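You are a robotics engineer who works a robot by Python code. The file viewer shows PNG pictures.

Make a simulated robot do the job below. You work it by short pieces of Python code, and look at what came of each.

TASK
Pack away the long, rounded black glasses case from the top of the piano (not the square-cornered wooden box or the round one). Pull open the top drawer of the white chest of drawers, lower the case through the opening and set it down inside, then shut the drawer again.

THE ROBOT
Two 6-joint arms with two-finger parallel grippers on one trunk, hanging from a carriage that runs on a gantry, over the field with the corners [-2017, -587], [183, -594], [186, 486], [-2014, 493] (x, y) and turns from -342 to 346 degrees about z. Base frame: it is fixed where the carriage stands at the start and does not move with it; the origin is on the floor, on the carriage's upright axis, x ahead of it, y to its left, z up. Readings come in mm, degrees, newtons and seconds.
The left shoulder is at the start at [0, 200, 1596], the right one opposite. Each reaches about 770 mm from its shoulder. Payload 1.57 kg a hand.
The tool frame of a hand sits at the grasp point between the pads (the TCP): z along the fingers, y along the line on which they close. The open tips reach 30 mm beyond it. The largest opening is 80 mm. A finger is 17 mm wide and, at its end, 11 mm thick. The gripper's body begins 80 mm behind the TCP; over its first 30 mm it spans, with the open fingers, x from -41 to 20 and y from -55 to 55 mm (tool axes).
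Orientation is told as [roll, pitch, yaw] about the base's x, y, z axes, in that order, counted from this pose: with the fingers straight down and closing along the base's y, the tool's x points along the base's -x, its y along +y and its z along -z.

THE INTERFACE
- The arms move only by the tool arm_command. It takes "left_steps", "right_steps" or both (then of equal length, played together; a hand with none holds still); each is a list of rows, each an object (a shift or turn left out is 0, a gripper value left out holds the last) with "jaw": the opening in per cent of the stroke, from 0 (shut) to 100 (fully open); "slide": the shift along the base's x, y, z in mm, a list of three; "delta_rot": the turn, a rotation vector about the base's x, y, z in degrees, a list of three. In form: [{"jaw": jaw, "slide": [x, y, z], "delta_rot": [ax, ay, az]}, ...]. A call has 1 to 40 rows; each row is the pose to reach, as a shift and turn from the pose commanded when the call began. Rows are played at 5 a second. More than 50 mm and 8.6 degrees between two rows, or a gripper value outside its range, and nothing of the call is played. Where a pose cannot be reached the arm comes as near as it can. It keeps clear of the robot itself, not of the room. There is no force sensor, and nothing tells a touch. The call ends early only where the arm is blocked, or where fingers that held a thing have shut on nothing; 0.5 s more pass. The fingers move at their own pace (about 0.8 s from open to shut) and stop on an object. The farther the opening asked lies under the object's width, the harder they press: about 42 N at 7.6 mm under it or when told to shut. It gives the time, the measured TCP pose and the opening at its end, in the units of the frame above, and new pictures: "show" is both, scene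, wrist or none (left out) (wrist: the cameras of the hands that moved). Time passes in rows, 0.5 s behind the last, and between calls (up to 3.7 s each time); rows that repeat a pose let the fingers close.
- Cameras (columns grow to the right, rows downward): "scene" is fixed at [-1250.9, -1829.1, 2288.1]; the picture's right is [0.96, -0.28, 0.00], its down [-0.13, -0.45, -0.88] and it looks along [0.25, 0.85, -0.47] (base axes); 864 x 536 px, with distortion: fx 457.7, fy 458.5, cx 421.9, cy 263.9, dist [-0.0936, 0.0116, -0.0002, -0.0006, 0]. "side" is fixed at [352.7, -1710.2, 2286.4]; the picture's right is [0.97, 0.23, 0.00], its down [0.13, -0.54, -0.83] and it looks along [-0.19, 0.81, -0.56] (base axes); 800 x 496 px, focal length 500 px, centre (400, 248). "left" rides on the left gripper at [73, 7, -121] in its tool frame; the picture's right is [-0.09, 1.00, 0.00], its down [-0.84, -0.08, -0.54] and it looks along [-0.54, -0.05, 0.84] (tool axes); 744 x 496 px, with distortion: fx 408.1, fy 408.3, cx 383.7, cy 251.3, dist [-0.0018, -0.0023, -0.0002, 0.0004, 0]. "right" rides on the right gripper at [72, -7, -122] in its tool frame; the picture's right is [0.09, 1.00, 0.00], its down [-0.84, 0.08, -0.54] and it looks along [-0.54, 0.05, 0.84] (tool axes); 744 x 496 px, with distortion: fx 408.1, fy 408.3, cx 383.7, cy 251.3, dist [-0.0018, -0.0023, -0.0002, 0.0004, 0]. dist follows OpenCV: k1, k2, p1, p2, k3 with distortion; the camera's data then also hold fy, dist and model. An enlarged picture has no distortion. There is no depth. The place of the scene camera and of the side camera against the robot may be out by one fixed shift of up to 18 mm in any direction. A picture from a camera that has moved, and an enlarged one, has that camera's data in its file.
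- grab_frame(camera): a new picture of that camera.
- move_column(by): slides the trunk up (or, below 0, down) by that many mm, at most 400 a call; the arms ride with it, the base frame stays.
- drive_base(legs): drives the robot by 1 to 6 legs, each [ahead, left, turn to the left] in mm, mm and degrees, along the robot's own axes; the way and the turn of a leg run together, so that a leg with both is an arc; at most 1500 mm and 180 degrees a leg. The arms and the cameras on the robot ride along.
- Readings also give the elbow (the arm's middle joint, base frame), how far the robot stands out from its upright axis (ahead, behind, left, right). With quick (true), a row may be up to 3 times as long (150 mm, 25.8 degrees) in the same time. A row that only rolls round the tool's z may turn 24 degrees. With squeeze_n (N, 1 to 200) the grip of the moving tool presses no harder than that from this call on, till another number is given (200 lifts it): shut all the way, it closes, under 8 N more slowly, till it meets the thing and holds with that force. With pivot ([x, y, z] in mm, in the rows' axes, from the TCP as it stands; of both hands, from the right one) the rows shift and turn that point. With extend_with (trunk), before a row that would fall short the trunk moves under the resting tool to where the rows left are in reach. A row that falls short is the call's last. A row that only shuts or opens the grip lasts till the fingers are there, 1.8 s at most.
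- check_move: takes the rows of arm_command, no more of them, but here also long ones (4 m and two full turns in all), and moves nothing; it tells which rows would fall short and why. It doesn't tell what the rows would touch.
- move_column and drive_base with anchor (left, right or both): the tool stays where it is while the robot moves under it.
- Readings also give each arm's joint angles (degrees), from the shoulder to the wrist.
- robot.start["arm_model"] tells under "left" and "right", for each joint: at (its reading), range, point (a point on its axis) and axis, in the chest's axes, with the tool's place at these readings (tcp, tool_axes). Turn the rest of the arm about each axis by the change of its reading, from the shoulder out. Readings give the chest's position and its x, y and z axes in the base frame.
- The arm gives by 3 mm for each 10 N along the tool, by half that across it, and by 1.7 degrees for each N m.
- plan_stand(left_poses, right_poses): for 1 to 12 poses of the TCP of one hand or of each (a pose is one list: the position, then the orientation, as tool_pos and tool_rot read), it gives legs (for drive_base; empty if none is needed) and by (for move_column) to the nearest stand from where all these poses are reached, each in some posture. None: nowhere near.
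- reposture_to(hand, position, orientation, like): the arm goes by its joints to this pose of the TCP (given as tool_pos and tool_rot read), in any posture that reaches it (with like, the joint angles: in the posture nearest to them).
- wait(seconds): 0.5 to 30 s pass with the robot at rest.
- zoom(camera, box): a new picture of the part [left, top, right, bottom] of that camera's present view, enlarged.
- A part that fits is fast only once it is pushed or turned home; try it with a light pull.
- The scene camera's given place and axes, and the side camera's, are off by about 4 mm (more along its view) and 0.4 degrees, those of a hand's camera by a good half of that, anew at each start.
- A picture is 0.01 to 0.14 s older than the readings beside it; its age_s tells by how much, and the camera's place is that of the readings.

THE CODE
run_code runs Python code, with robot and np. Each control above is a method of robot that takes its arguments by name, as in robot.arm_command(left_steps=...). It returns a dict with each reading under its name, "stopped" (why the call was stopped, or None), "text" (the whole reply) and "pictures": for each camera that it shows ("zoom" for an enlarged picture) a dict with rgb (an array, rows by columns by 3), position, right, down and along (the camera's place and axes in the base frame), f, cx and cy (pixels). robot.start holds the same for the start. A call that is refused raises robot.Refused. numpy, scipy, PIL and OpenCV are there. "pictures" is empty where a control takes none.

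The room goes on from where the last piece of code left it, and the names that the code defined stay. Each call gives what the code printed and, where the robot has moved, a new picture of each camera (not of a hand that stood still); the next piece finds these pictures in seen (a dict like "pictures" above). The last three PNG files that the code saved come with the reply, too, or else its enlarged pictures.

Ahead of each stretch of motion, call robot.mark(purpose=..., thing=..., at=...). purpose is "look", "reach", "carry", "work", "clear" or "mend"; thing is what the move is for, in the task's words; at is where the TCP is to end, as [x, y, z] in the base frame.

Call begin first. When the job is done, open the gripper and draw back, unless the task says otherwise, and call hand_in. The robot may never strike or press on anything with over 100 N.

Request:
begin()

```text
The code runs in /workdir/runs/start0.
clock: 0.0
left_tool_pos: [228.7, 199.9, 912.9]
left_tool_rot: [-0.1, -28.6, 0.0]
left_gripper_width: 80.0
left_joint angles: [0.0, -12.1, 0.0, 59.9, -0.1, -19.2, 0.1]
left_elbow: [-29.5, 200.8, 1295.5]
right_tool_pos: [245.0, -230.8, 912.6]
right_tool_rot: [0.0, 0.0, -0.1]
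right_gripper_width: 80.0
right_joint angles: [7.1, 7.7, 0.0, 47.3, 0.0, -55.0, -7.1]
right_elbow: [74.4, -206.3, 1301.5]
trunk travel left (down, up): [-595.0, 41.0]
robot x, y, heading: [1.8, -1.6, -0.1]
stands out: [290.0, 94.0, 263.0, 285.0]
chest position: [0.4, -0.8, 1596.4]
chest axes: [[1.0, 0.0, 0.0], [0.0, 1.0, 0.0], [0.0, 0.0, 1.0]]
at 0 s; pictures: scene, right, left, side
```

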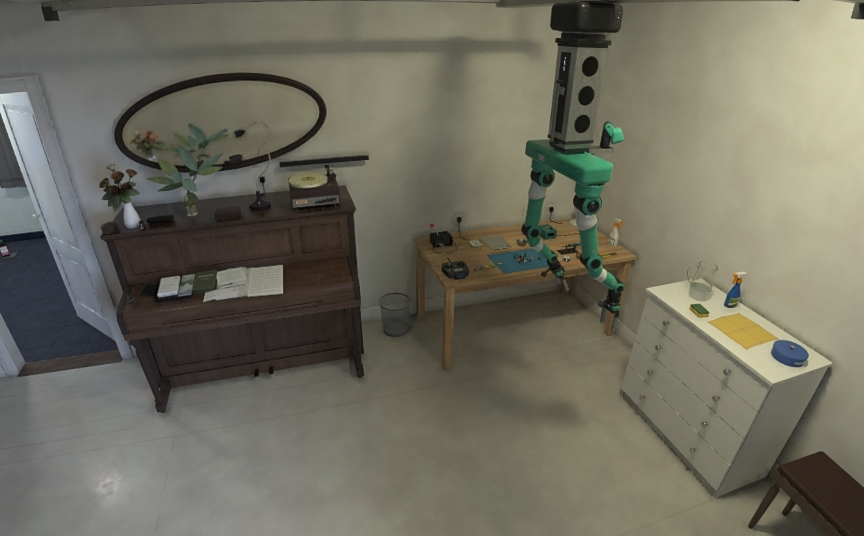

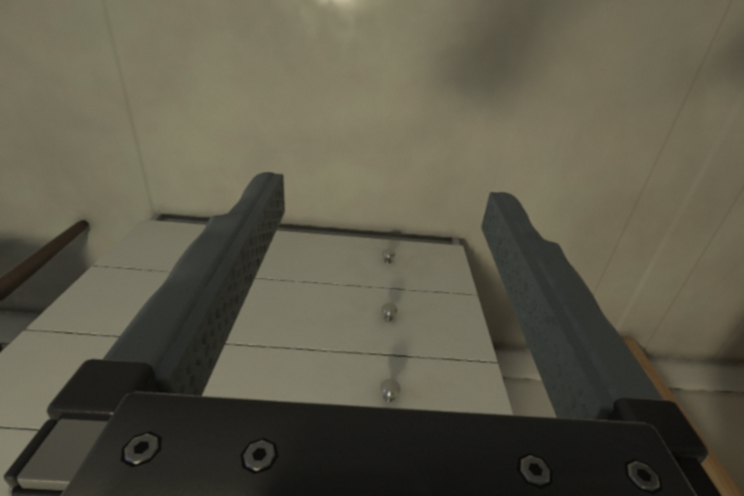

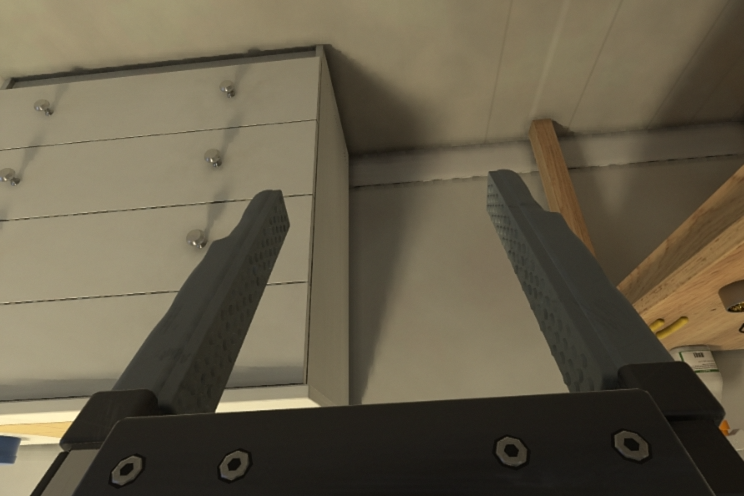

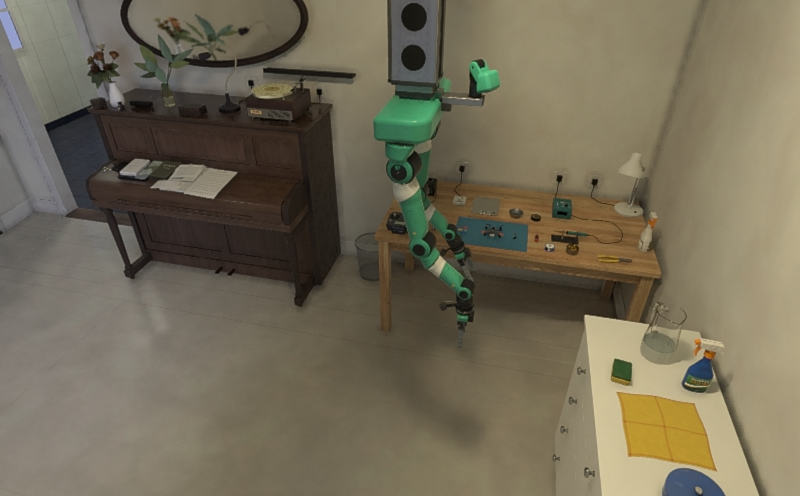

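```python
from PIL import Image
import json
print(robot.start.keys())
print(robot.start['arm_model'])
print(robot.start['text'])
def sv(p,n): Image.fromarray(np.asarray(p['rgb']).astype('uint8')).save(n)
Z={}
for nm,cam,box in [('a','scene',[90,160,270,260]),('b','side',[80,60,230,140]),('c','scene',[610,250,850,500])]:
    r=robot.zoom(camera=cam,box=box); p=r['pictures']['zoom']; Z[nm]=p; sv(p,nm+'.png'); print({k:v for k,v in p.items() if k!='rgb'}, p['rgb'].shape)
```

```text
dict_keys(['stopped', 'text', 'clock', 'left_tool_pos', 'left_tool_rot', 'left_gripper_width', 'left_joint angles', 'left_elbow', 'right_tool_pos', 'right_tool_rot', 'right_gripper_width', 'right_joint angles', 'right_elbow', 'trunk travel left (down, up)', 'robot x, y, heading', 'stands out', 'chest position', 'chest axes', 'pictures', 'arm_model'])
{'left': {'at': [0.0, -12.05, 0.0, 59.88, -0.07, -19.18, 0.07], 'range': [[-107.0, 107.0], [-66.0, 124.0], [0.0, 0.0], [2.0, 147.0], [-164.0, 164.0], [-55.0, 115.0], [-172.0, 172.0]], 'point': [[0.0, 199.6, 95.2], [0.0, 199.6, 0.0], [-19.0, 199.6, -88.8], [-30.6, 199.6, -303.2], [2.8, 199.6, -378.5], [121.2, 199.6, -485.8], [154.8, 199.6, -547.2]], 'axis': [[0.0, 0.0, 1.0], [0.0001, -1.0, 0.0], [0.0, 0.0, 0.0], [0.0001, -1.0, 0.0], [-0.7411, -0.0001, 0.6714], [-0.0007, -1.0, -0.0009], [-0.4794, -0.0004, 0.8776]], 'slides': [False, False, False, False, False, False, False], 'tcp': [229.1, 199.7, -683.2], 'tool_axes': [[-0.8776, -0.0002, -0.4794], [-0.0003, 1.0, 0.0003], [0.4794, 0.0004, -0.8776]]}, 'right': {'at': [7.08, 7.68, 0.0, 47.32, 0.0, -55.0, -7.08], 'range': [[-107.0, 107.0], [-66.0, 124.0], [0.0, 0.0], [2.0, 147.0], [-164.0, 164.0], [-55.0, 115.0], [-172.0, 172.0]], 'point': [[0.0, -199.6, 95.2], [0.0, -199.6, 0.0], [12.1, -201.1, -90.0],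 [73.0, -208.6, -295.7], [115.2, -213.9, -366.2], [245.1, -230.0, -457.9], [245.1, -230.0, -527.9]], 'axis': [[0.0, 0.0, -1.0], [-0.1232, -0.9924, 0.0], [0.0, 0.0, 0.0], [-0.1232, -0.9924, 0.0], [0.8129, -0.1009, -0.5735], [-0.1232, -0.9924, 0.0], [0.0, 0.0, -1.0]], 'slides': [False, False, False, False, False, False, False], 'tcp': [245.1, -230.0, -682.9], 'tool_axes': [[-1.0, 0.0, 0.0], [0.0, 1.0, 0.0], [0.0, 0.0, -1.0]]}}
clock: 0.0
left_tool_pos: [228.7, 199.9, 912.9]
left_tool_rot: [-0.1, -28.6, 0.0]
left_gripper_width: 80.0
left_joint angles: [0.0, -12.1, 0.0, 59.9, -0.1, -19.2, 0.1]
left_elbow: [-29.5, 200.8, 1295.5]
right_tool_pos: [245.0, -230.8, 912.6]
right_tool_rot: [0.0, 0.0, -0.1]
right_gripper_width: 80.0
right_joint angles: [7.1, 7.7, 0.0, 47.3, 0.0, -55.0, -7.1]
right_elbow: [74.4, -206.3, 1301.5]
trunk travel left (down, up): [-595.0, 41.0]
robot x, y, heading: [1.8, -1.6, -0.1]
stands out: [290.0, 94.0, 263.0, 285.0]
chest position: [0.4, -0.8, 1596.4]
chest axes: [[1.0, 0.0, 0.0], [0.0, 1.0, 0.0], [0.0, 0.0, 1.0]]
{'position': array([-1250.9, -1829.1,  2288.1]), 'right': array([ 0.9588, -0.2841,  0.    ]), 'down': array([-0.134 , -0.4523, -0.8817]), 'along': array([ 0.2505,  0.8454, -0.4717]), 'f': 2002.6, 'cx': 1535.1, 'cy': 517.2, 'age_s': 0.054} (538, 864, 3)
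{'position': array([  352.7, -1710.2,  2286.4]), 'right': array([0.9722, 0.2342, 0.    ]), 'down': array([ 0.1312, -0.5443, -0.8286]), 'along': array([-0.1941,  0.8055, -0.5599]), 'f': 2667.2, 'cx': 1706.7, 'cy': 1037.3, 'age_s': 0.031} (496, 800, 3)
{'position': array([-1250.9, -1829.1,  2288.1]), 'right': array([ 0.9588, -0.2841,  0.    ]), 'down': array([-0.134 , -0.4523, -0.8817]), 'along': array([ 0.2505,  0.8454, -0.4717]), 'f': 875.7, 'cx': -106.7, 'cy': 28.9, 'age_s': 0.054} (538, 864, 3)
at 0 s; pictures: a.png, b.png, c.png
```

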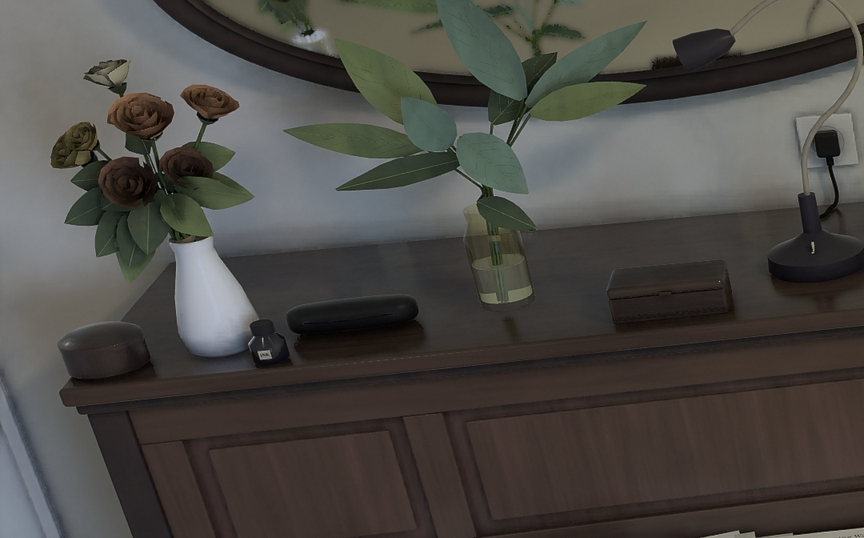

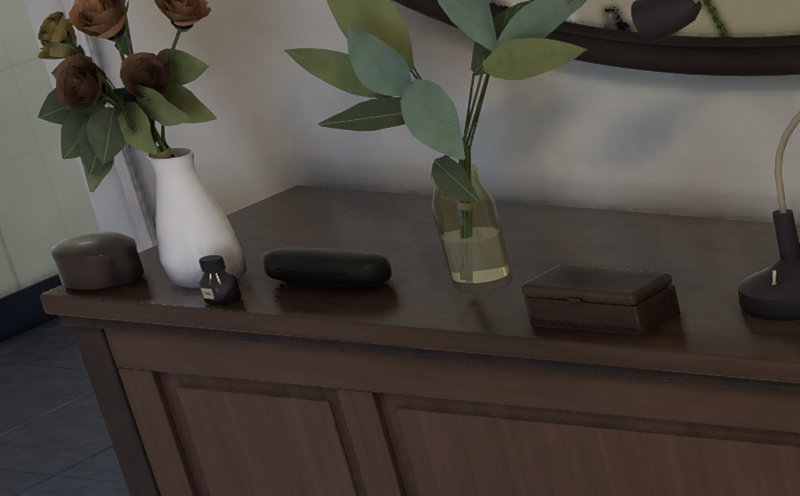

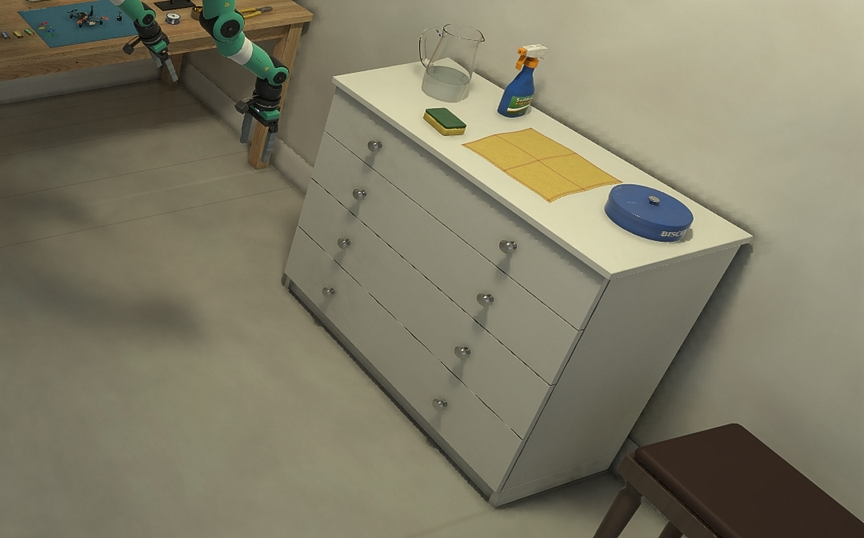

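```python
import cv2
from scipy.spatial.transform import Rotation as Rot
def ray(p,u,v):
    if 'dist' in p and p.get('dist') is not None:
        K=np.array([[p['f'],0,p['cx']],[0,p.get('fy',p['f']),p['cy']],[0,0,1.]])
        x,y=cv2.undistortPoints(np.array([[[u,v]]],float),K,np.array(p['dist'],float))[0,0]
    else:
        x=(u-p['cx'])/p['f']; y=(v-p['cy'])/p['f']
    d=np.array(p['along'])+x*np.array(p['right'])+y*np.array(p['down'])
    return np.array(p['position'],float), d/np.linalg.norm(d)
def tri(*obs):
    A=np.zeros((3,3));b=np.zeros(3);rs=[]
    for p,u,v in obs:
        o,d=ray(p,u,v);M=np.eye(3)-np.outer(d,d);A+=M;b+=M@o;rs.append((o,M))
    X=np.linalg.solve(A,b)
    return X.round(1),[round(float(np.linalg.norm(M@(X-o))),1) for o,M in rs]
def hit(p,u,v,ax,val):
    o,d=ray(p,u,v);t=(val-o[ax])/d[ax];return (o+t*d).round(1)
def proj(p,X):
    d=np.array(X,float)-np.array(p['position']);c=np.array([d@np.array(p['right']),d@np.array(p['down']),d@np.array(p['along'])])
    if p.get('dist') is not None:
        K=np.array([[p['f'],0,p['cx']],[0,p.get('fy',p['f']),p['cy']],[0,0,1.]])
        return cv2.projectPoints(c.reshape(1,3),np.zeros(3),np.zeros(3),K,np.array(p['dist'],float))[0][0,0]
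    return np.array([p['cx']+p['f']*c[0]/c[2],p['cy']+p['f']*c[1]/c[2]])
def zm(nm,cam,box,gain=1.0):
    p=robot.zoom(camera=cam,box=box)['pictures']['zoom']; Z[nm]=p
    im=np.asarray(p['rgb']).astype(float)/255
    Image.fromarray((255*im**(1/gain)).astype('uint8')).save(nm+'.png'); return p
zm('d','scene',[125,195,205,245],1.6);zm('e','side',[110,80,190,130],1.6);zm('f','side',[520,290,800,496])
print({k:v for k,v in robot.start['pictures']['scene'].items() if k!='rgb'})
```

```text
{'position': array([-1250.9, -1829.1,  2288.1]), 'right': array([ 0.9588, -0.2841,  0.    ]), 'down': array([-0.134 , -0.4523, -0.8817]), 'along': array([ 0.2505,  0.8454, -0.4717]), 'f': 457.7, 'cx': 421.9, 'cy': 263.9, 'fy': 458.5, 'dist': array([-0.0936,  0.0116, -0.0002, -0.0006,  0.    ]), 'model': 'radial', 'age_s': 0.054}
at 0 s; pictures: d.png, e.png, f.png
```

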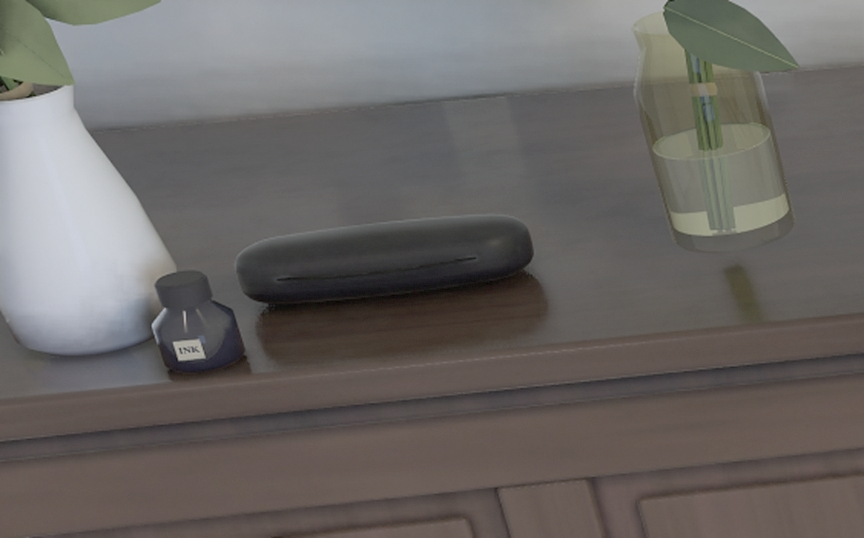

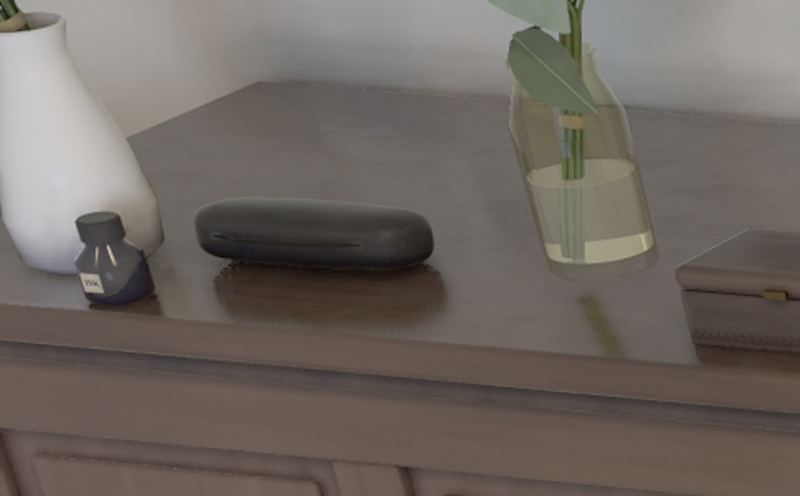

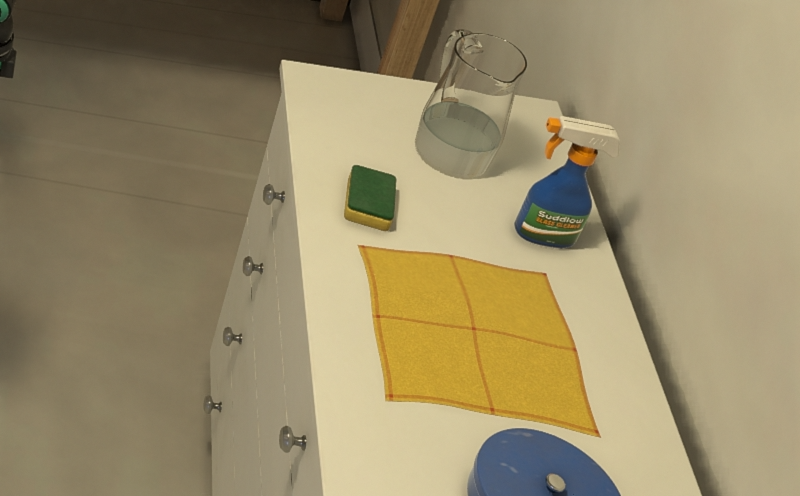

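```python
d,e,c,f,a,b=[Z[k] for k in 'decfab']
print('ink cap',tri((d,181,281),(e,98,219)))
print('case ctr',tri((d,385,258),(e,314,233)))
print('seam L',tri((d,276,280),(e,209,235)),'seam R',tri((d,477,257),(e,362,246)))
print('piano front-left corner',tri((a,61,392),(b,42,294)),'backleft',tri((a,169,263),(b,298,185)))
print('vase water',tri((d,712,143),(e,581,176)))
print('white vase top',tri((a,191,240),(b,170,154)))
print('chest corner FL',tri((c,334,77),(f,282,60)),'back',tri((c,460,57),(f,558,101)))
print('knob1',tri((c,373,146),(f,269,194)),'knob2',tri((c,506,246),(f,286,438)))
print('knob1 row2',tri((c,358,194),(f,248,266)))
print('cloth',tri((c,463,145),(f,359,245)),tri((c,551,202),(f,386,401)),tri((c,531,128),(f,546,273)))
zm('g','scene',[650,305,690,345]);zm('h','side',[565,355,605,385]);zm('i','side',[570,455,610,490])
```

```text
ink cap (array([-2163.5,   987.4,  1263.4]), [6.7, 6.7])
case ctr (array([-2080.9,  1079.1,  1231.9]), [7.0, 7.0])
seam L (array([-2131.8,  1043. ,  1237.9]), [6.9, 6.9]) seam R (array([-2024.1,  1053.5,  1235.8]), [7.2, 7.2])
piano front-left corner (array([-2402.5,   959.8,  1209.3]), [5.5, 5.5]) backleft (array([-2403.2,  1438.3,  1208.4]), [7.4, 7.4])
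vase water (array([-1892.9,  1116.7,  1272.5]), [7.1, 7.1])
white vase top (array([-2232. ,  1048.1,  1366.7]), [5.5, 5.5])
chest corner FL (array([741.4,  31.3, 860.2]), [0.2, 0.2]) back (array([1165. ,  -21.8,  898.3]), [5.3, 5.3])
knob1 (array([ 729.9, -184.3,  746.9]), [0.1, 0.1]) knob2 (array([ 727.8, -638.5,  750.1]), [0.3, 0.3])
knob1 row2 (array([ 729.1, -186.1,  566.7]), [0.9, 0.9])
cloth (array([ 825.9, -371.9,  861.7]), [1.2, 1.2]) (array([ 830.2, -633.2,  864. ]), [0.3, 0.3]) (array([1084.5, -359.1,  859. ]), [0.9, 0.9])
at 0 s; pictures: g.png, h.png, i.png
```

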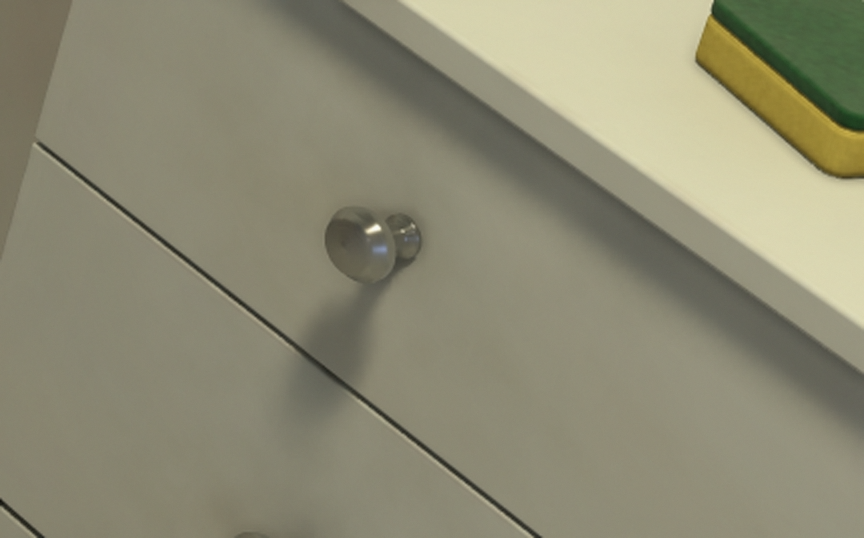

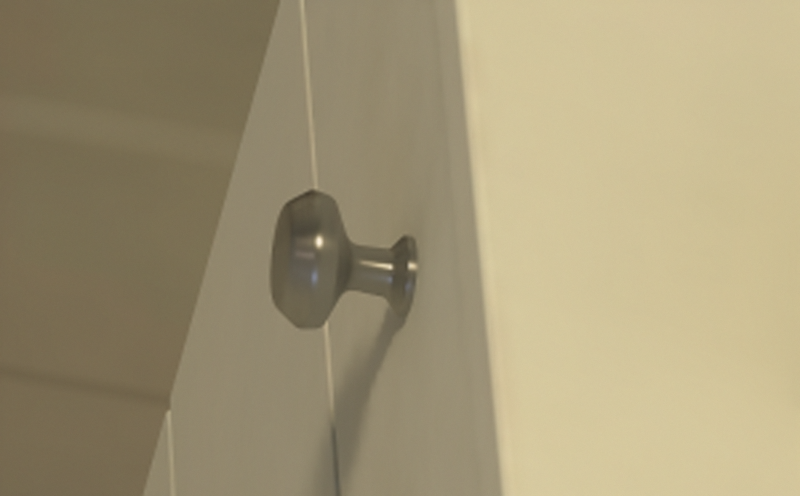

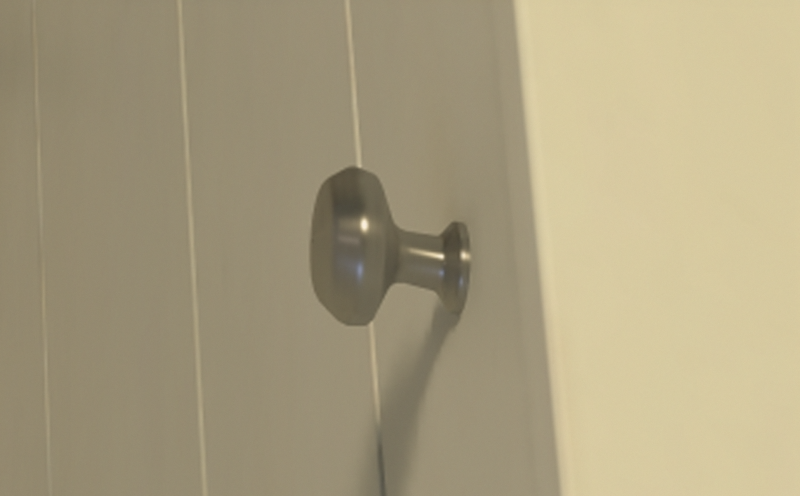

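```python
g,h,i=[Z[k] for k in 'ghi']
K1,_=tri((g,360,245),(h,309,259));print(K1,_)
print('base',tri((g,403,238),(h,406,277)))
dist=np.linalg.norm(K1-h['position']);dep=(K1-h['position'])@h['along'];print('mm/px',dep/h['f'])
print([hit(h,u,v,1,K1[1]) for u,v in [(271,257),(310,259),(350,266),(390,274),(410,277)]])
o,d1=ray(h,315,189);o,d2=ray(h,305,329);print('dia',np.linalg.norm(d1-d2)*dist)
L0=robot.start['pictures']['left'];R0=robot.start['pictures']['right']
for l,r in [((228,89),(388,257)),((213,158),(388,312)),((197,239),(389,391))]:
    print(tri((L0,*l),(R0,*r)))
print(tri((c,358,194),(f,248,266)),tri((c,343,243),(f,227,337)),tri((c,327,292),(f,208,405)))
zm('j','left',[150,60,330,280]);zm('k','right',[330,230,510,410]);zm('l','scene',[690,340,790,420])
```

```text
[ 729.4 -184.3  746.5] [0.4, 0.4]
base (array([ 753. , -184.3,  745.7]), [0.2, 0.2])
mm/px 0.25221952710049117
[array([ 720.6, -184.3,  744.3]), array([ 729.7, -184.3,  746. ]), array([ 739.4, -184.3,  745.9]), array([ 749.1, -184.3,  745.5]), array([ 753.9, -184.3,  745.7])]
dia 34.67548907168732
(array([ 734.7, -173.5,  180.2]), [1.4, 1.4])
(array([ 733.4, -175.3,  390.3]), [0.7, 0.7])
(array([ 735.3, -175.2,  585.9]), [1.2, 1.2])
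(array([ 729.1, -186.1,  566.7]), [0.9, 0.9]) (array([ 727.4, -189.8,  372.5]), [1.7, 1.7]) (array([ 729.4, -186.8,  157.9]), [2.1, 2.1])
at 0 s; pictures: j.png, k.png, l.png
```

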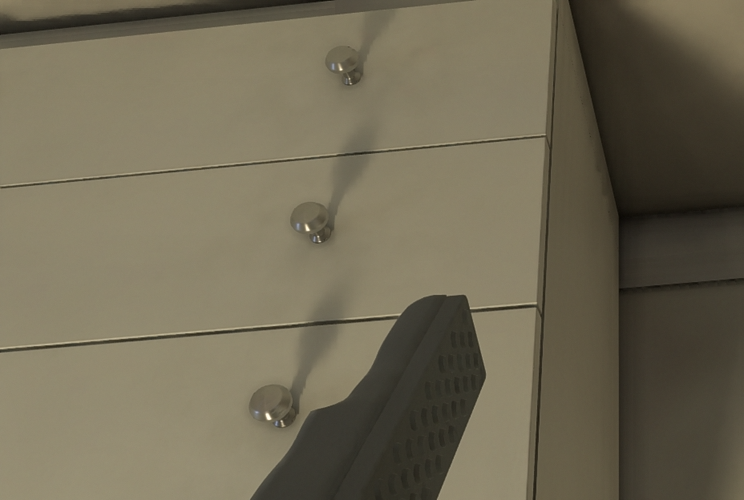

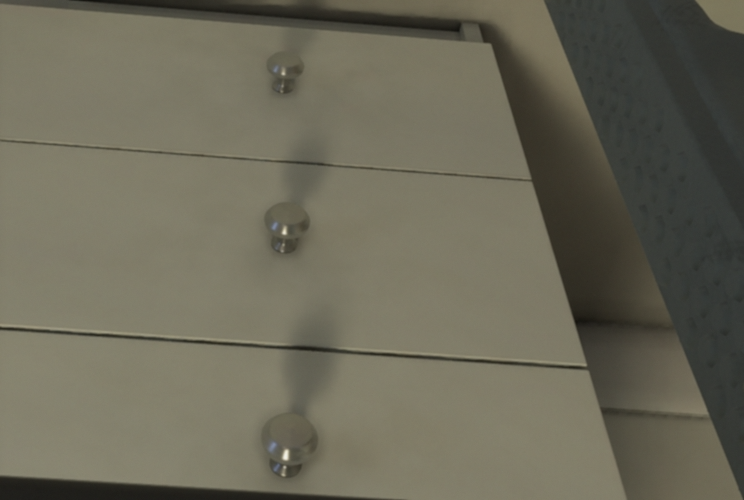

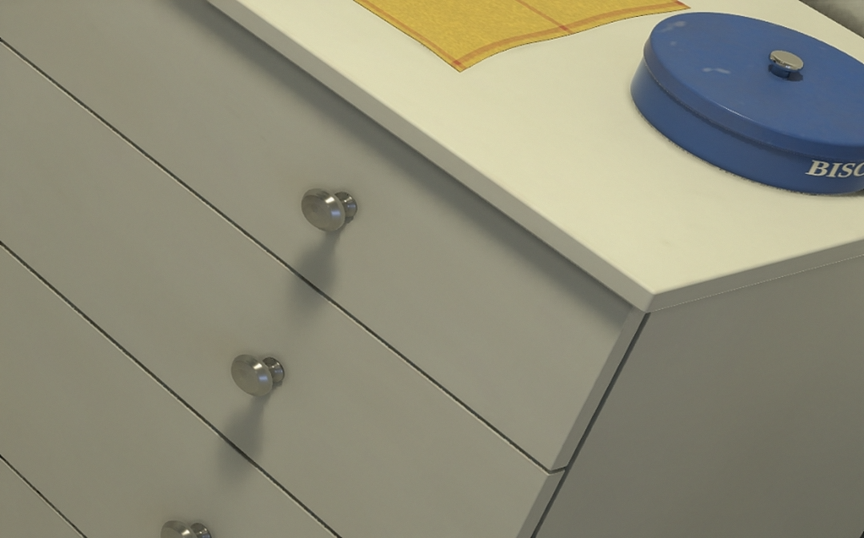

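```python
for n,pa,pb in [('leaf1 tip',(284,130),(285,50)),('leaf2 tip',(336,189),(318,124)),('leaf mid tip',(528,194),(464,159)),('low leaf tip',(537,230),(479,203)),('rose leaf',(254,198),(216,118)),('rose leaf2',(236,152),(209,65)),('rose R',(210,102),(181,8)),('rose dark',(186,165),(145,70)),('rose front',(127,182),(79,82)),('leaf right',(646,87),(587,50)),('leaf2 base',(458,160),(405,108))]:
    print(n,tri((a,*pa),(b,*pb)))
zm('m','scene',[90,110,260,240],1.3);zm('n','side',[75,5,235,125],1.3)
S=robot.start['pictures']['scene'];D=robot.start['pictures']['side']
print('keyboard right front',tri((S,360,303),(D,291,229)),'left',tri((S,126,337),(D,92,202)))
print('book',tri((S,283,293),(D,212,199)),tri((S,283,265),(D,238,172)))
print('table corner',tri((S,445,283),(D,375,235)),tri((S,636,256),(D,661,274)))
zm('o','side',[370,0,560,360])
```

```text
leaf1 tip (array([-2118.7,  1156.6,  1470.9]), [7.0, 7.0])
leaf2 tip (array([-2066.4,  1115.5,  1396.6]), [6.9, 6.9])
leaf mid tip (array([-1820.6,  1048.2,  1388.6]), [6.1, 6.1])
low leaf tip (array([-1822.2,  1056.8,  1334.3]), [6.2, 6.2])
rose leaf (array([-2142.7,  1040.2,  1417.5]), [5.9, 5.9])
rose leaf2 (array([-2155.4,  1068.6,  1471.6]), [6.2, 6.2])
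rose R (array([-2165.1,  1063. ,  1538.9]), [7.7, 7.7])
rose dark (array([-2198.6,  1015. ,  1475.7]), [5.5, 5.5])
rose front (array([-2253.3,   969.7,  1471.4]), [7.0, 7.0])
leaf right (array([-1650.5,  1087.9,  1512.2]), [5.2, 5.2])
leaf2 base (array([-1899.1,  1068.1,  1437.4]), [6.1, 6.1])
keyboard right front (array([-924.2,  699.5,  647.6]), [3.3, 3.3]) left (array([-2339.9,   672. ,   673.1]), [5.4, 5.4])
book (array([-1391.8,   642.2,   834.4]), [7.7, 7.7]) (array([-1379.8,   952. ,   868.6]), [3.9, 3.9])
table corner (array([-359.8,  632.1,  736.6]), [9.1, 9.1]) (array([1182.8,  624.1,  724.9]), [2.8, 2.8])
at 0 s; pictures: m.png, n.png, o.png
```

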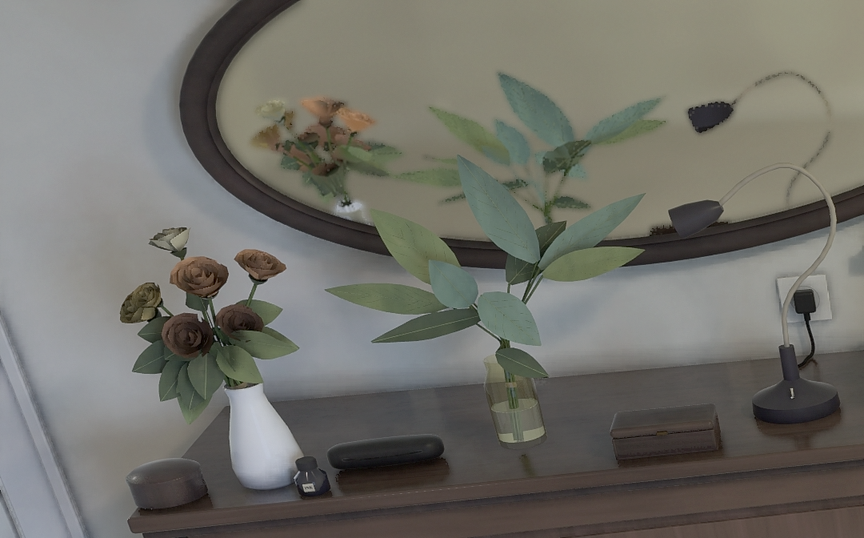

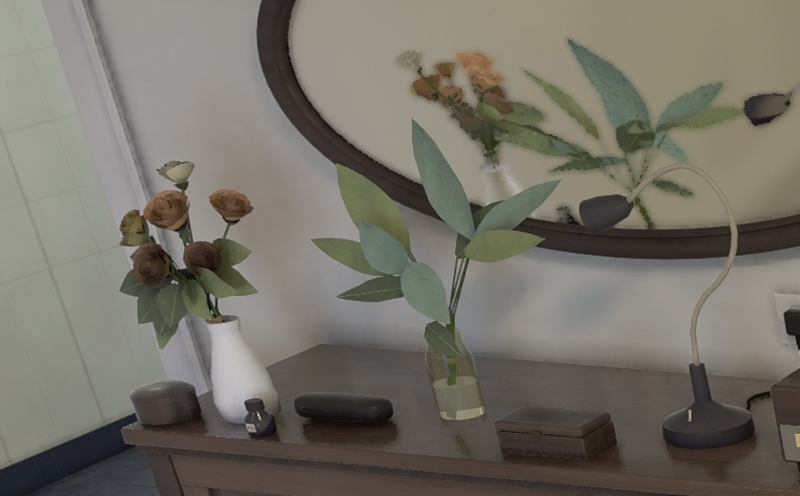

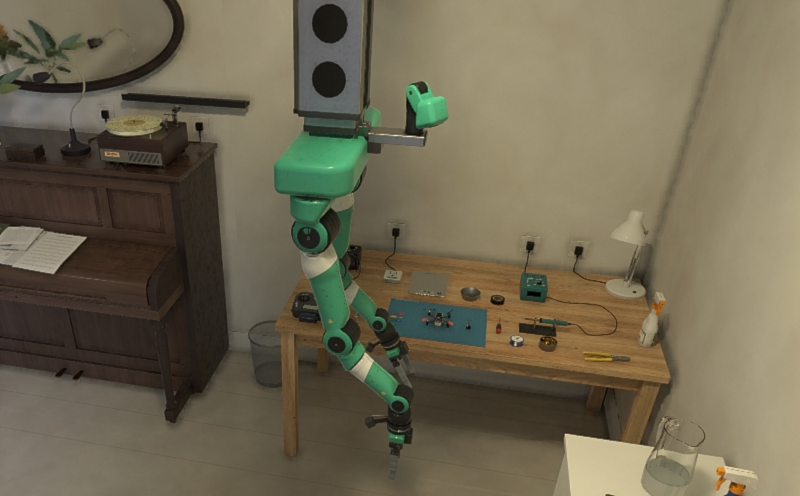

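```python
zm('p','scene',[115,150,215,212],1.5);zm('q','side',[100,35,190,91],1.5);zm('r','side',[410,230,510,355],1.5)
```

```text
at 0 s; pictures: p.png, q.png, r.png
```

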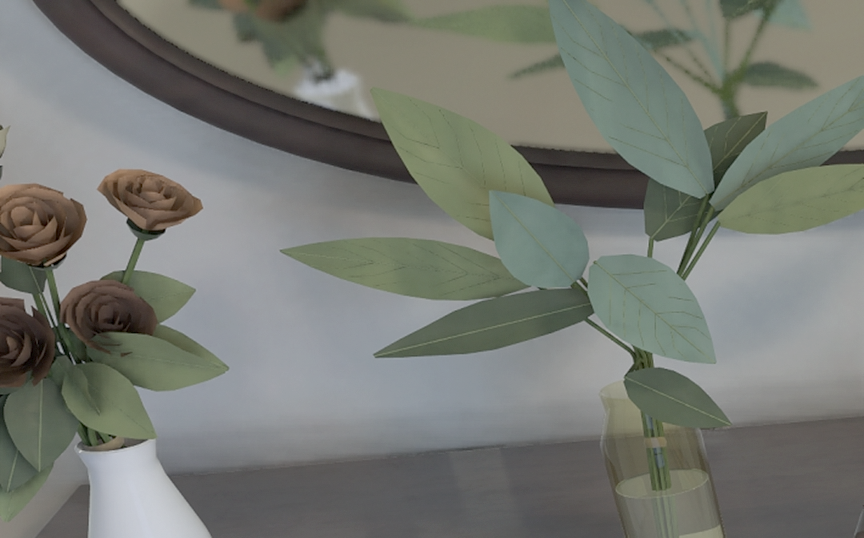

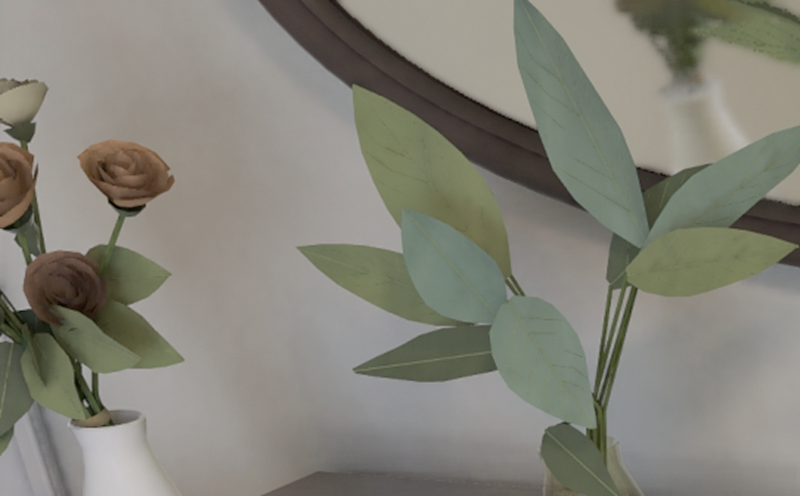

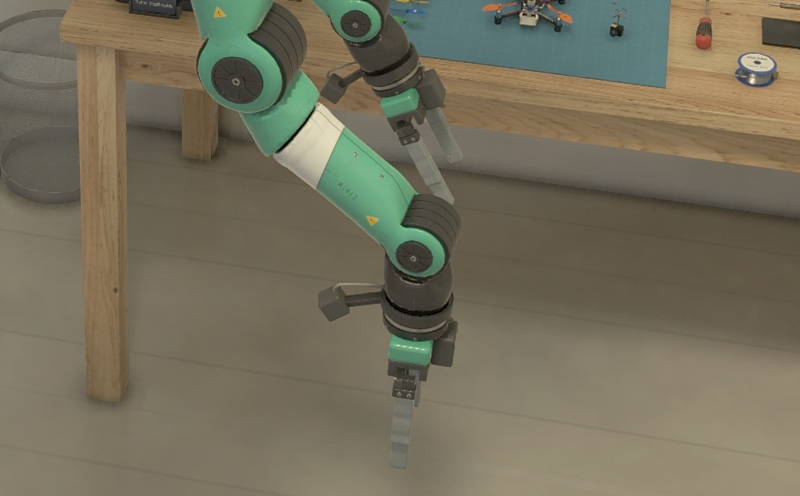

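```python
zm('s','scene',[520,225,640,335],1.5);zm('t','scene',[140,207,180,232],1.8);zm('u','side',[124,94,160,116],1.8)
```

```text
at 0 s; pictures: s.png, t.png, u.png
```

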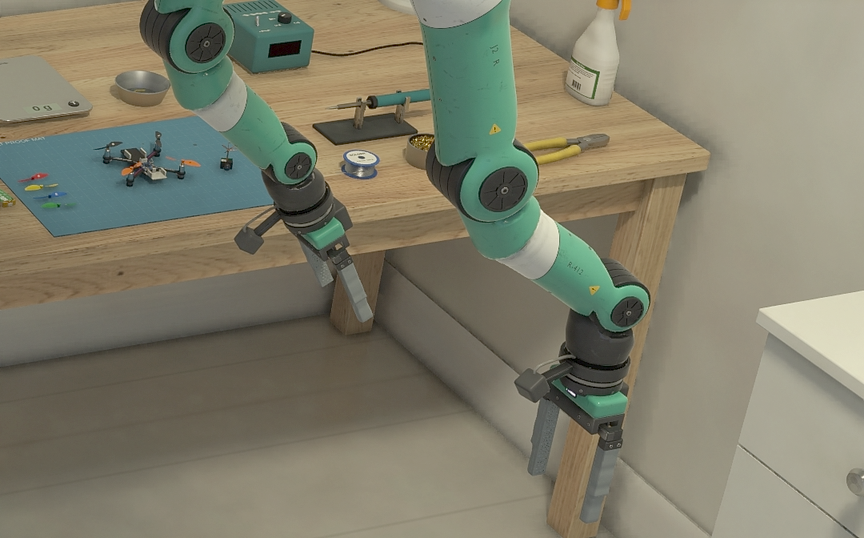

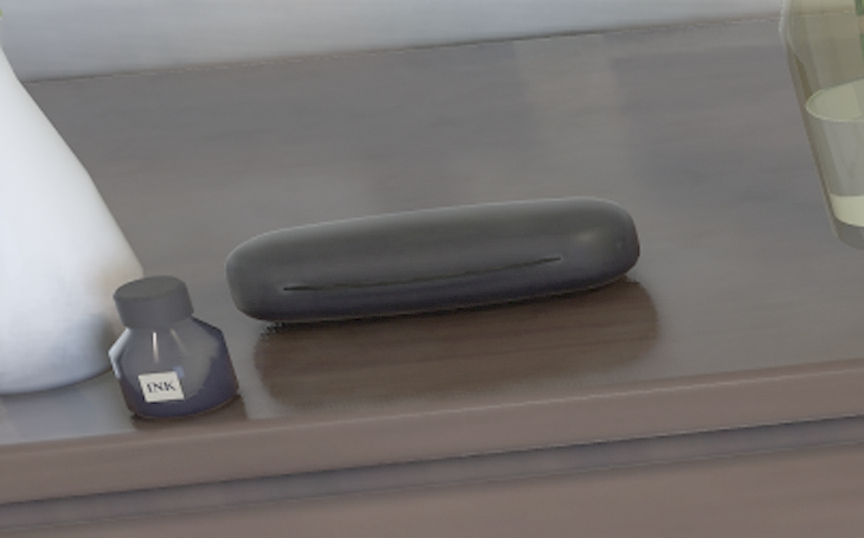

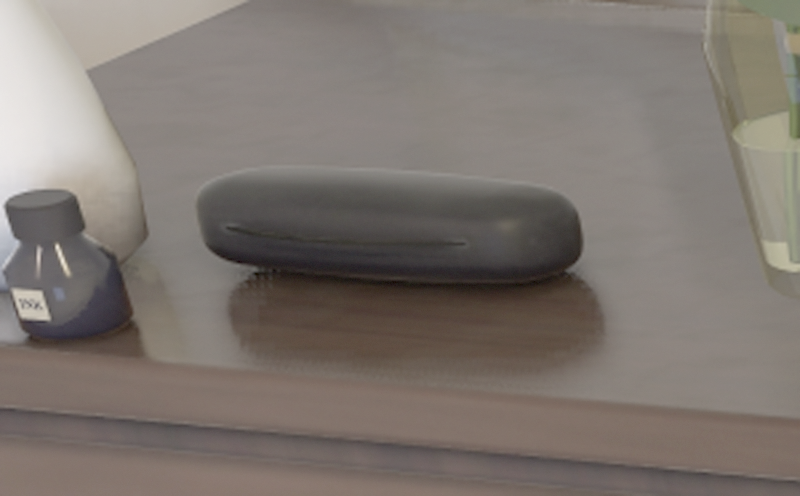

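```python
from scipy.optimize import least_squares
camof={**{k:'scene' for k in 'acdglmpst'},**{k:'side' for k in 'befhinoqru'},'j':'left','k':'right','L0':'left','R0':'right','S':'scene','D':'side'}
Z['L0']=L0;Z['R0']=R0;Z['S']=S;Z['D']=D
pts={'ink':[('t',150,288),('u',40,200)],'seamL':[('t',284,289),('u',225,227)],'seamR':[('t',561,258),('u',467,243)],
'pFL':[('a',61,392),('b',42,294)],'pBL':[('a',169,263),('b',298,185)],
'leaf1':[('p',280,250),('q',296,247)],'leaf2':[('p',374,355),('q',353,370)],'leaf3':[('p',372,88),('q',353,85)],'leaf4':[('p',490,191),('q',404,210)],'leaf5':[('p',715,363),('q',595,428)],'rleaf':[('p',196,290),('q',171,273)],
'cFL':[('c',334,77),('f',282,60),('s',759,309)],'K1':[('g',360,245),('h',309,259)],'K2':[('l',323,210),('i',355,246)],
'K1b':[('c',358,194),('f',248,266),('j',270,403),('k',289,438)],'K1c':[('c',343,243),('f',227,337),('j',309,218),('k',287,220)],'K1d':[('c',327,292),('f',208,405),('j',342,61),('k',285,66)],
'cl1':[('c',463,145),('f',359,245)],'cl2':[('l',459,71),('f',386,401)],'cl3':[('c',531,128),('f',546,273)],
'hubR6':[('r',413,258),('s',628,313)],'hubR4':[('r',236,81),('s',504,191)],'hubL6':[('r',356,24),('s',299,167)],'tipR':[('r',398,467),('s',591,521)],'spool':[('r',757,62),('s',361,158)]}
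known={'hubR6':None}
names=list(pts)
X0=np.array([tri(*[(Z[k],u,v) for k,u,v in pts[n]])[0] for n in names])
cams=['scene','side','left','right']
def adj(p,cam,x):
    i=cams.index(cam);R=Rot.from_rotvec(np.radians(x[3+6*i:6+6*i])).as_matrix()
    q=dict(p);q['position']=np.array(p['position'])+x[6+6*i:9+6*i]+(x[:3] if i<2 else 0)
    for k in('right','down','along'):q[k]=R@np.array(p[k])
    return q
def res(x):
    r=list(x[:3]/10)
    for i in range(4):
        r+=list(x[3+6*i:6+6*i]/(0.25 if i<2 else .15))+list(x[6+6*i:9+6*i]/(3 if i<2 else 1.5))
    X=dict(zip(names,x[27:].reshape(-1,3)))
    for n in names:
        for k,u,v in pts[n]:
            p=adj(Z[k],camof[k],x);r+=list((proj(p,X[n])-[u,v])/max(1.0,p['f']/2500))
    r+=list((X['tipR']-[245,-281.8,882.6])/2)
    for n,P,ax in[('hubR6',[245.3,-230.8,1138],[.1232,.9924,0]),('hubR4',[73.4,-209.4,1300.7],[.1232,.9924,0]),('hubL6',[121.3,199,1110.4],[0,1,0])]:
        dd=X[n]-P;ax=np.array(ax);r+=list((dd-ax*(dd@ax))/1.5)
    r+=[(X['pFL'][2]-X['pBL'][2])/2,(X['K1'][2]-X['K2'][2])/1]
    for n in('K1b','K1c','K1d'): r+=list((X[n][:2]-X['K1'][:2])/1)
    return np.array(r)
sol=least_squares(res,np.r_[np.zeros(27),X0.ravel()]);xb=sol.x
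print(sol.cost,xb[:27].round(2))
PX=dict(zip(names,xb[27:].reshape(-1,3)))
for n in names:print(n,PX[n].round(1))
A={k:adj(Z[k],camof[k],xb) for k in camof}
```

```text
10.683102568732664 [-0.68 -2.36 13.31  0.15 -0.1   0.18  0.07  0.14  0.04  0.34  0.04  0.08
 -0.13 -0.35  1.16 -0.06  0.03 -0.05 -0.29 -0.31  0.37 -0.14  0.04 -0.07
 -0.19 -0.78 -0.48]
ink [-2171.7   988.5  1288.6]
seamL [-2140.7  1048.   1261.3]
seamR [-2033.5  1057.   1260. ]
pFL [-2410.4   959.8  1233.7]
pBL [-2413.9  1441.8  1233.8]
leaf1 [-2130.   1159.6  1495.7]
leaf2 [-2076.6  1119.7  1420.8]
leaf3 [-2035.2  1149.9  1614.7]
leaf4 [-1956.4  1072.4  1551.2]
leaf5 [-1829.9  1051.9  1413.3]
rleaf [-2165.6  1070.6  1495.4]
cFL [738.8  45.1 878.9]
K1 [ 725.9 -176.2  768. ]
K2 [ 725.9 -631.3  767.8]
K1b [ 725.9 -176.4  586.6]
K1c [ 725.8 -176.1  389.6]
K1d [ 726.  -176.   179.3]
cl1 [ 822.4 -364.2  883.5]
cl2 [ 828.9 -622.   879.4]
cl3 [1081.3 -350.8  880.5]
hubR6 [ 241.1 -265.6 1137.8]
hubR4 [  67.8 -254.2 1300.1]
hubL6 [ 121.3  165.6 1110.2]
tipR [ 245.8 -279.8  883.9]
spool [615.8 729.6 774.2]
at 0 s; pictures: none, as the robot has not moved
```

```python
outl={'t':[(226,265),(233,250),(256,236),(300,225),(380,213),(480,203),(560,197),(596,198),(620,207),(634,226),(640,250),(633,268),(612,282),(560,295),(480,305),(380,315),(290,321),(255,319),(237,306),(229,287)],
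'u':[(196,205),(202,187),(230,173),(280,165),(340,166),(420,171),(500,179),(548,187),(572,202),(581,222),(583,248),(574,265),(545,277),(500,282),(420,281),(320,274),(250,267),(218,257),(202,237)]}
def caseP(x,n=4,m=2.6):
    cx,cy,cz,yaw,a_,b_,c_=x[:7]
    th,ph=np.meshgrid(np.linspace(0,2*np.pi,97),np.linspace(-np.pi/2,np.pi/2,41))
    sp=lambda v,e:np.sign(v)*np.abs(v)**(2/e)
    P=np.stack([a_*sp(np.cos(ph),m)*sp(np.cos(th),n),b_*sp(np.cos(ph),m)*sp(np.sin(th),n),c_*sp(np.sin(ph),m)],-1).reshape(-1,3)
    return Rot.from_euler('z',yaw,degrees=True).apply(P)+[cx,cy,cz]
def projN(p,P):
    d=P-p['position'];z=d@p['along'];return np.stack([p['cx']+p['f']*(d@p['right'])/z,p['cy']+p['f']*(d@p['down'])/z],-1)
def rs(x):
    P=caseP([x[0],x[1],1234+x[5],x[2],x[3],x[4],x[5]],x[6],x[7]);r=[]
    for k in outl:
        H=cv2.convexHull(projN(A[k],P).astype('float32'))
        r+=[cv2.pointPolygonTest(H,(float(u),float(v)),True) for u,v in outl[k]]
    return np.array(r+[(x[6]-4)*.5,(x[7]-3)*.5])
s=least_squares(rs,[-2090,1080,5,80,30,20,4,3],diff_step=[1e-4,2e-4,.05,.005,.01,.01,.02,.02]);print(s.x.round(1),np.abs(s.fun).max())
def T2(k1,p1,k2,p2): return tri((A[k1],*p1),(A[k2],*p2))
print('rose leaf tips',T2('p',(229,368),'q',(184,360)),T2('p',(229,368),'q',(141,358)),T2('p',(156,438),'q',(87,419)))
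print('leaf2 base',T2('p',(594,302),'q',(492,348)))
print('leaf2 lower edge',T2('p',(480,351),'q',(435,381)),'upper',T2('p',(480,303),'q',(430,332)))
print('leaf4 base',T2('p',(578,280),'q',(503,316)),'leaf5 base',T2('p',(594,263),'q',(508,300)))
print('roseR',T2('p',(150,197),'q',(126,173)),'dark',T2('p',(108,315),'q',(64,285)))
print('white vase',T2('a',(191,240),'b',(170,154)),'glass',T2('d',(712,143),'e',(581,176)))
print('front edge',[hit(A['t'],u,v,2,1234) for u,v in[(0,452),(863,362)]],[hit(A['u'],u,v,2,1234) for u,v in[(0,346),(799,418)]])
print('gripper sizes',[hit(A['r'],u,v,1,-230.8)-[245,-230.8,912.6] for u,v in[(318,298),(335,322),(333,287),(383,305),(453,312),(458,325),(452,365),(385,270),(461,222)]])
```

```text
[-2090.   1082.3     5.     79.8    13.4    21.6     8.4     3.5] 4.369018786424328
rose leaf tips (array([-2151.3,  1042.4,  1443.1]), [0.3, 0.3]) (array([-2132.6,   982.7,  1460.9]), [0.4, 0.4]) (array([-2191. ,   978.9,  1415.3]), [0.1, 0.1])
leaf2 base (array([-1903.5,  1059. ,  1464.3]), [1.9, 1.9])
leaf2 lower edge (array([-2002. ,  1111.1,  1419.9]), [0.3, 0.3]) upper (array([-1992.4,  1108.2,  1457. ]), [1.2, 1.2])
leaf4 base (array([-1919.1,  1097.5,  1473.5]), [0.5, 0.5]) leaf5 base (array([-1902.8,  1086.9,  1488.4]), [0.3, 0.3])
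roseR (array([-2175.4,  1067.6,  1565.6]), [0.8, 0.8]) dark (array([-2207.6,  1013.7,  1498.3]), [0.4, 0.4])
white vase (array([-2241. ,  1049.4,  1391.3]), [1.3, 1.3]) glass (array([-1901.8,  1119.2,  1297.5]), [0.7, 0.7])
front edge [array([-2235.9,   959. ,  1234. ]), array([-1903.6,   962.4,  1234. ])] [array([-2192.3,   965.6,  1234. ]), array([-1823.3,   965.7,  1234. ])]
gripper sizes [array([-94.8,   0. , 129.9]), array([-76.7,   0. , 102.8]), array([-80.8,   0. , 146.5]), array([-31.2,   0. , 133.7]), array([ 36.2,   0. , 138.5]), array([ 42.2,   0. , 123.4]), array([40.7,  0. , 71.6]), array([-32. ,   0. , 177.3]), array([ 34.6,   0. , 247.7])]
at 0 s; pictures: none, as the robot has not moved
```

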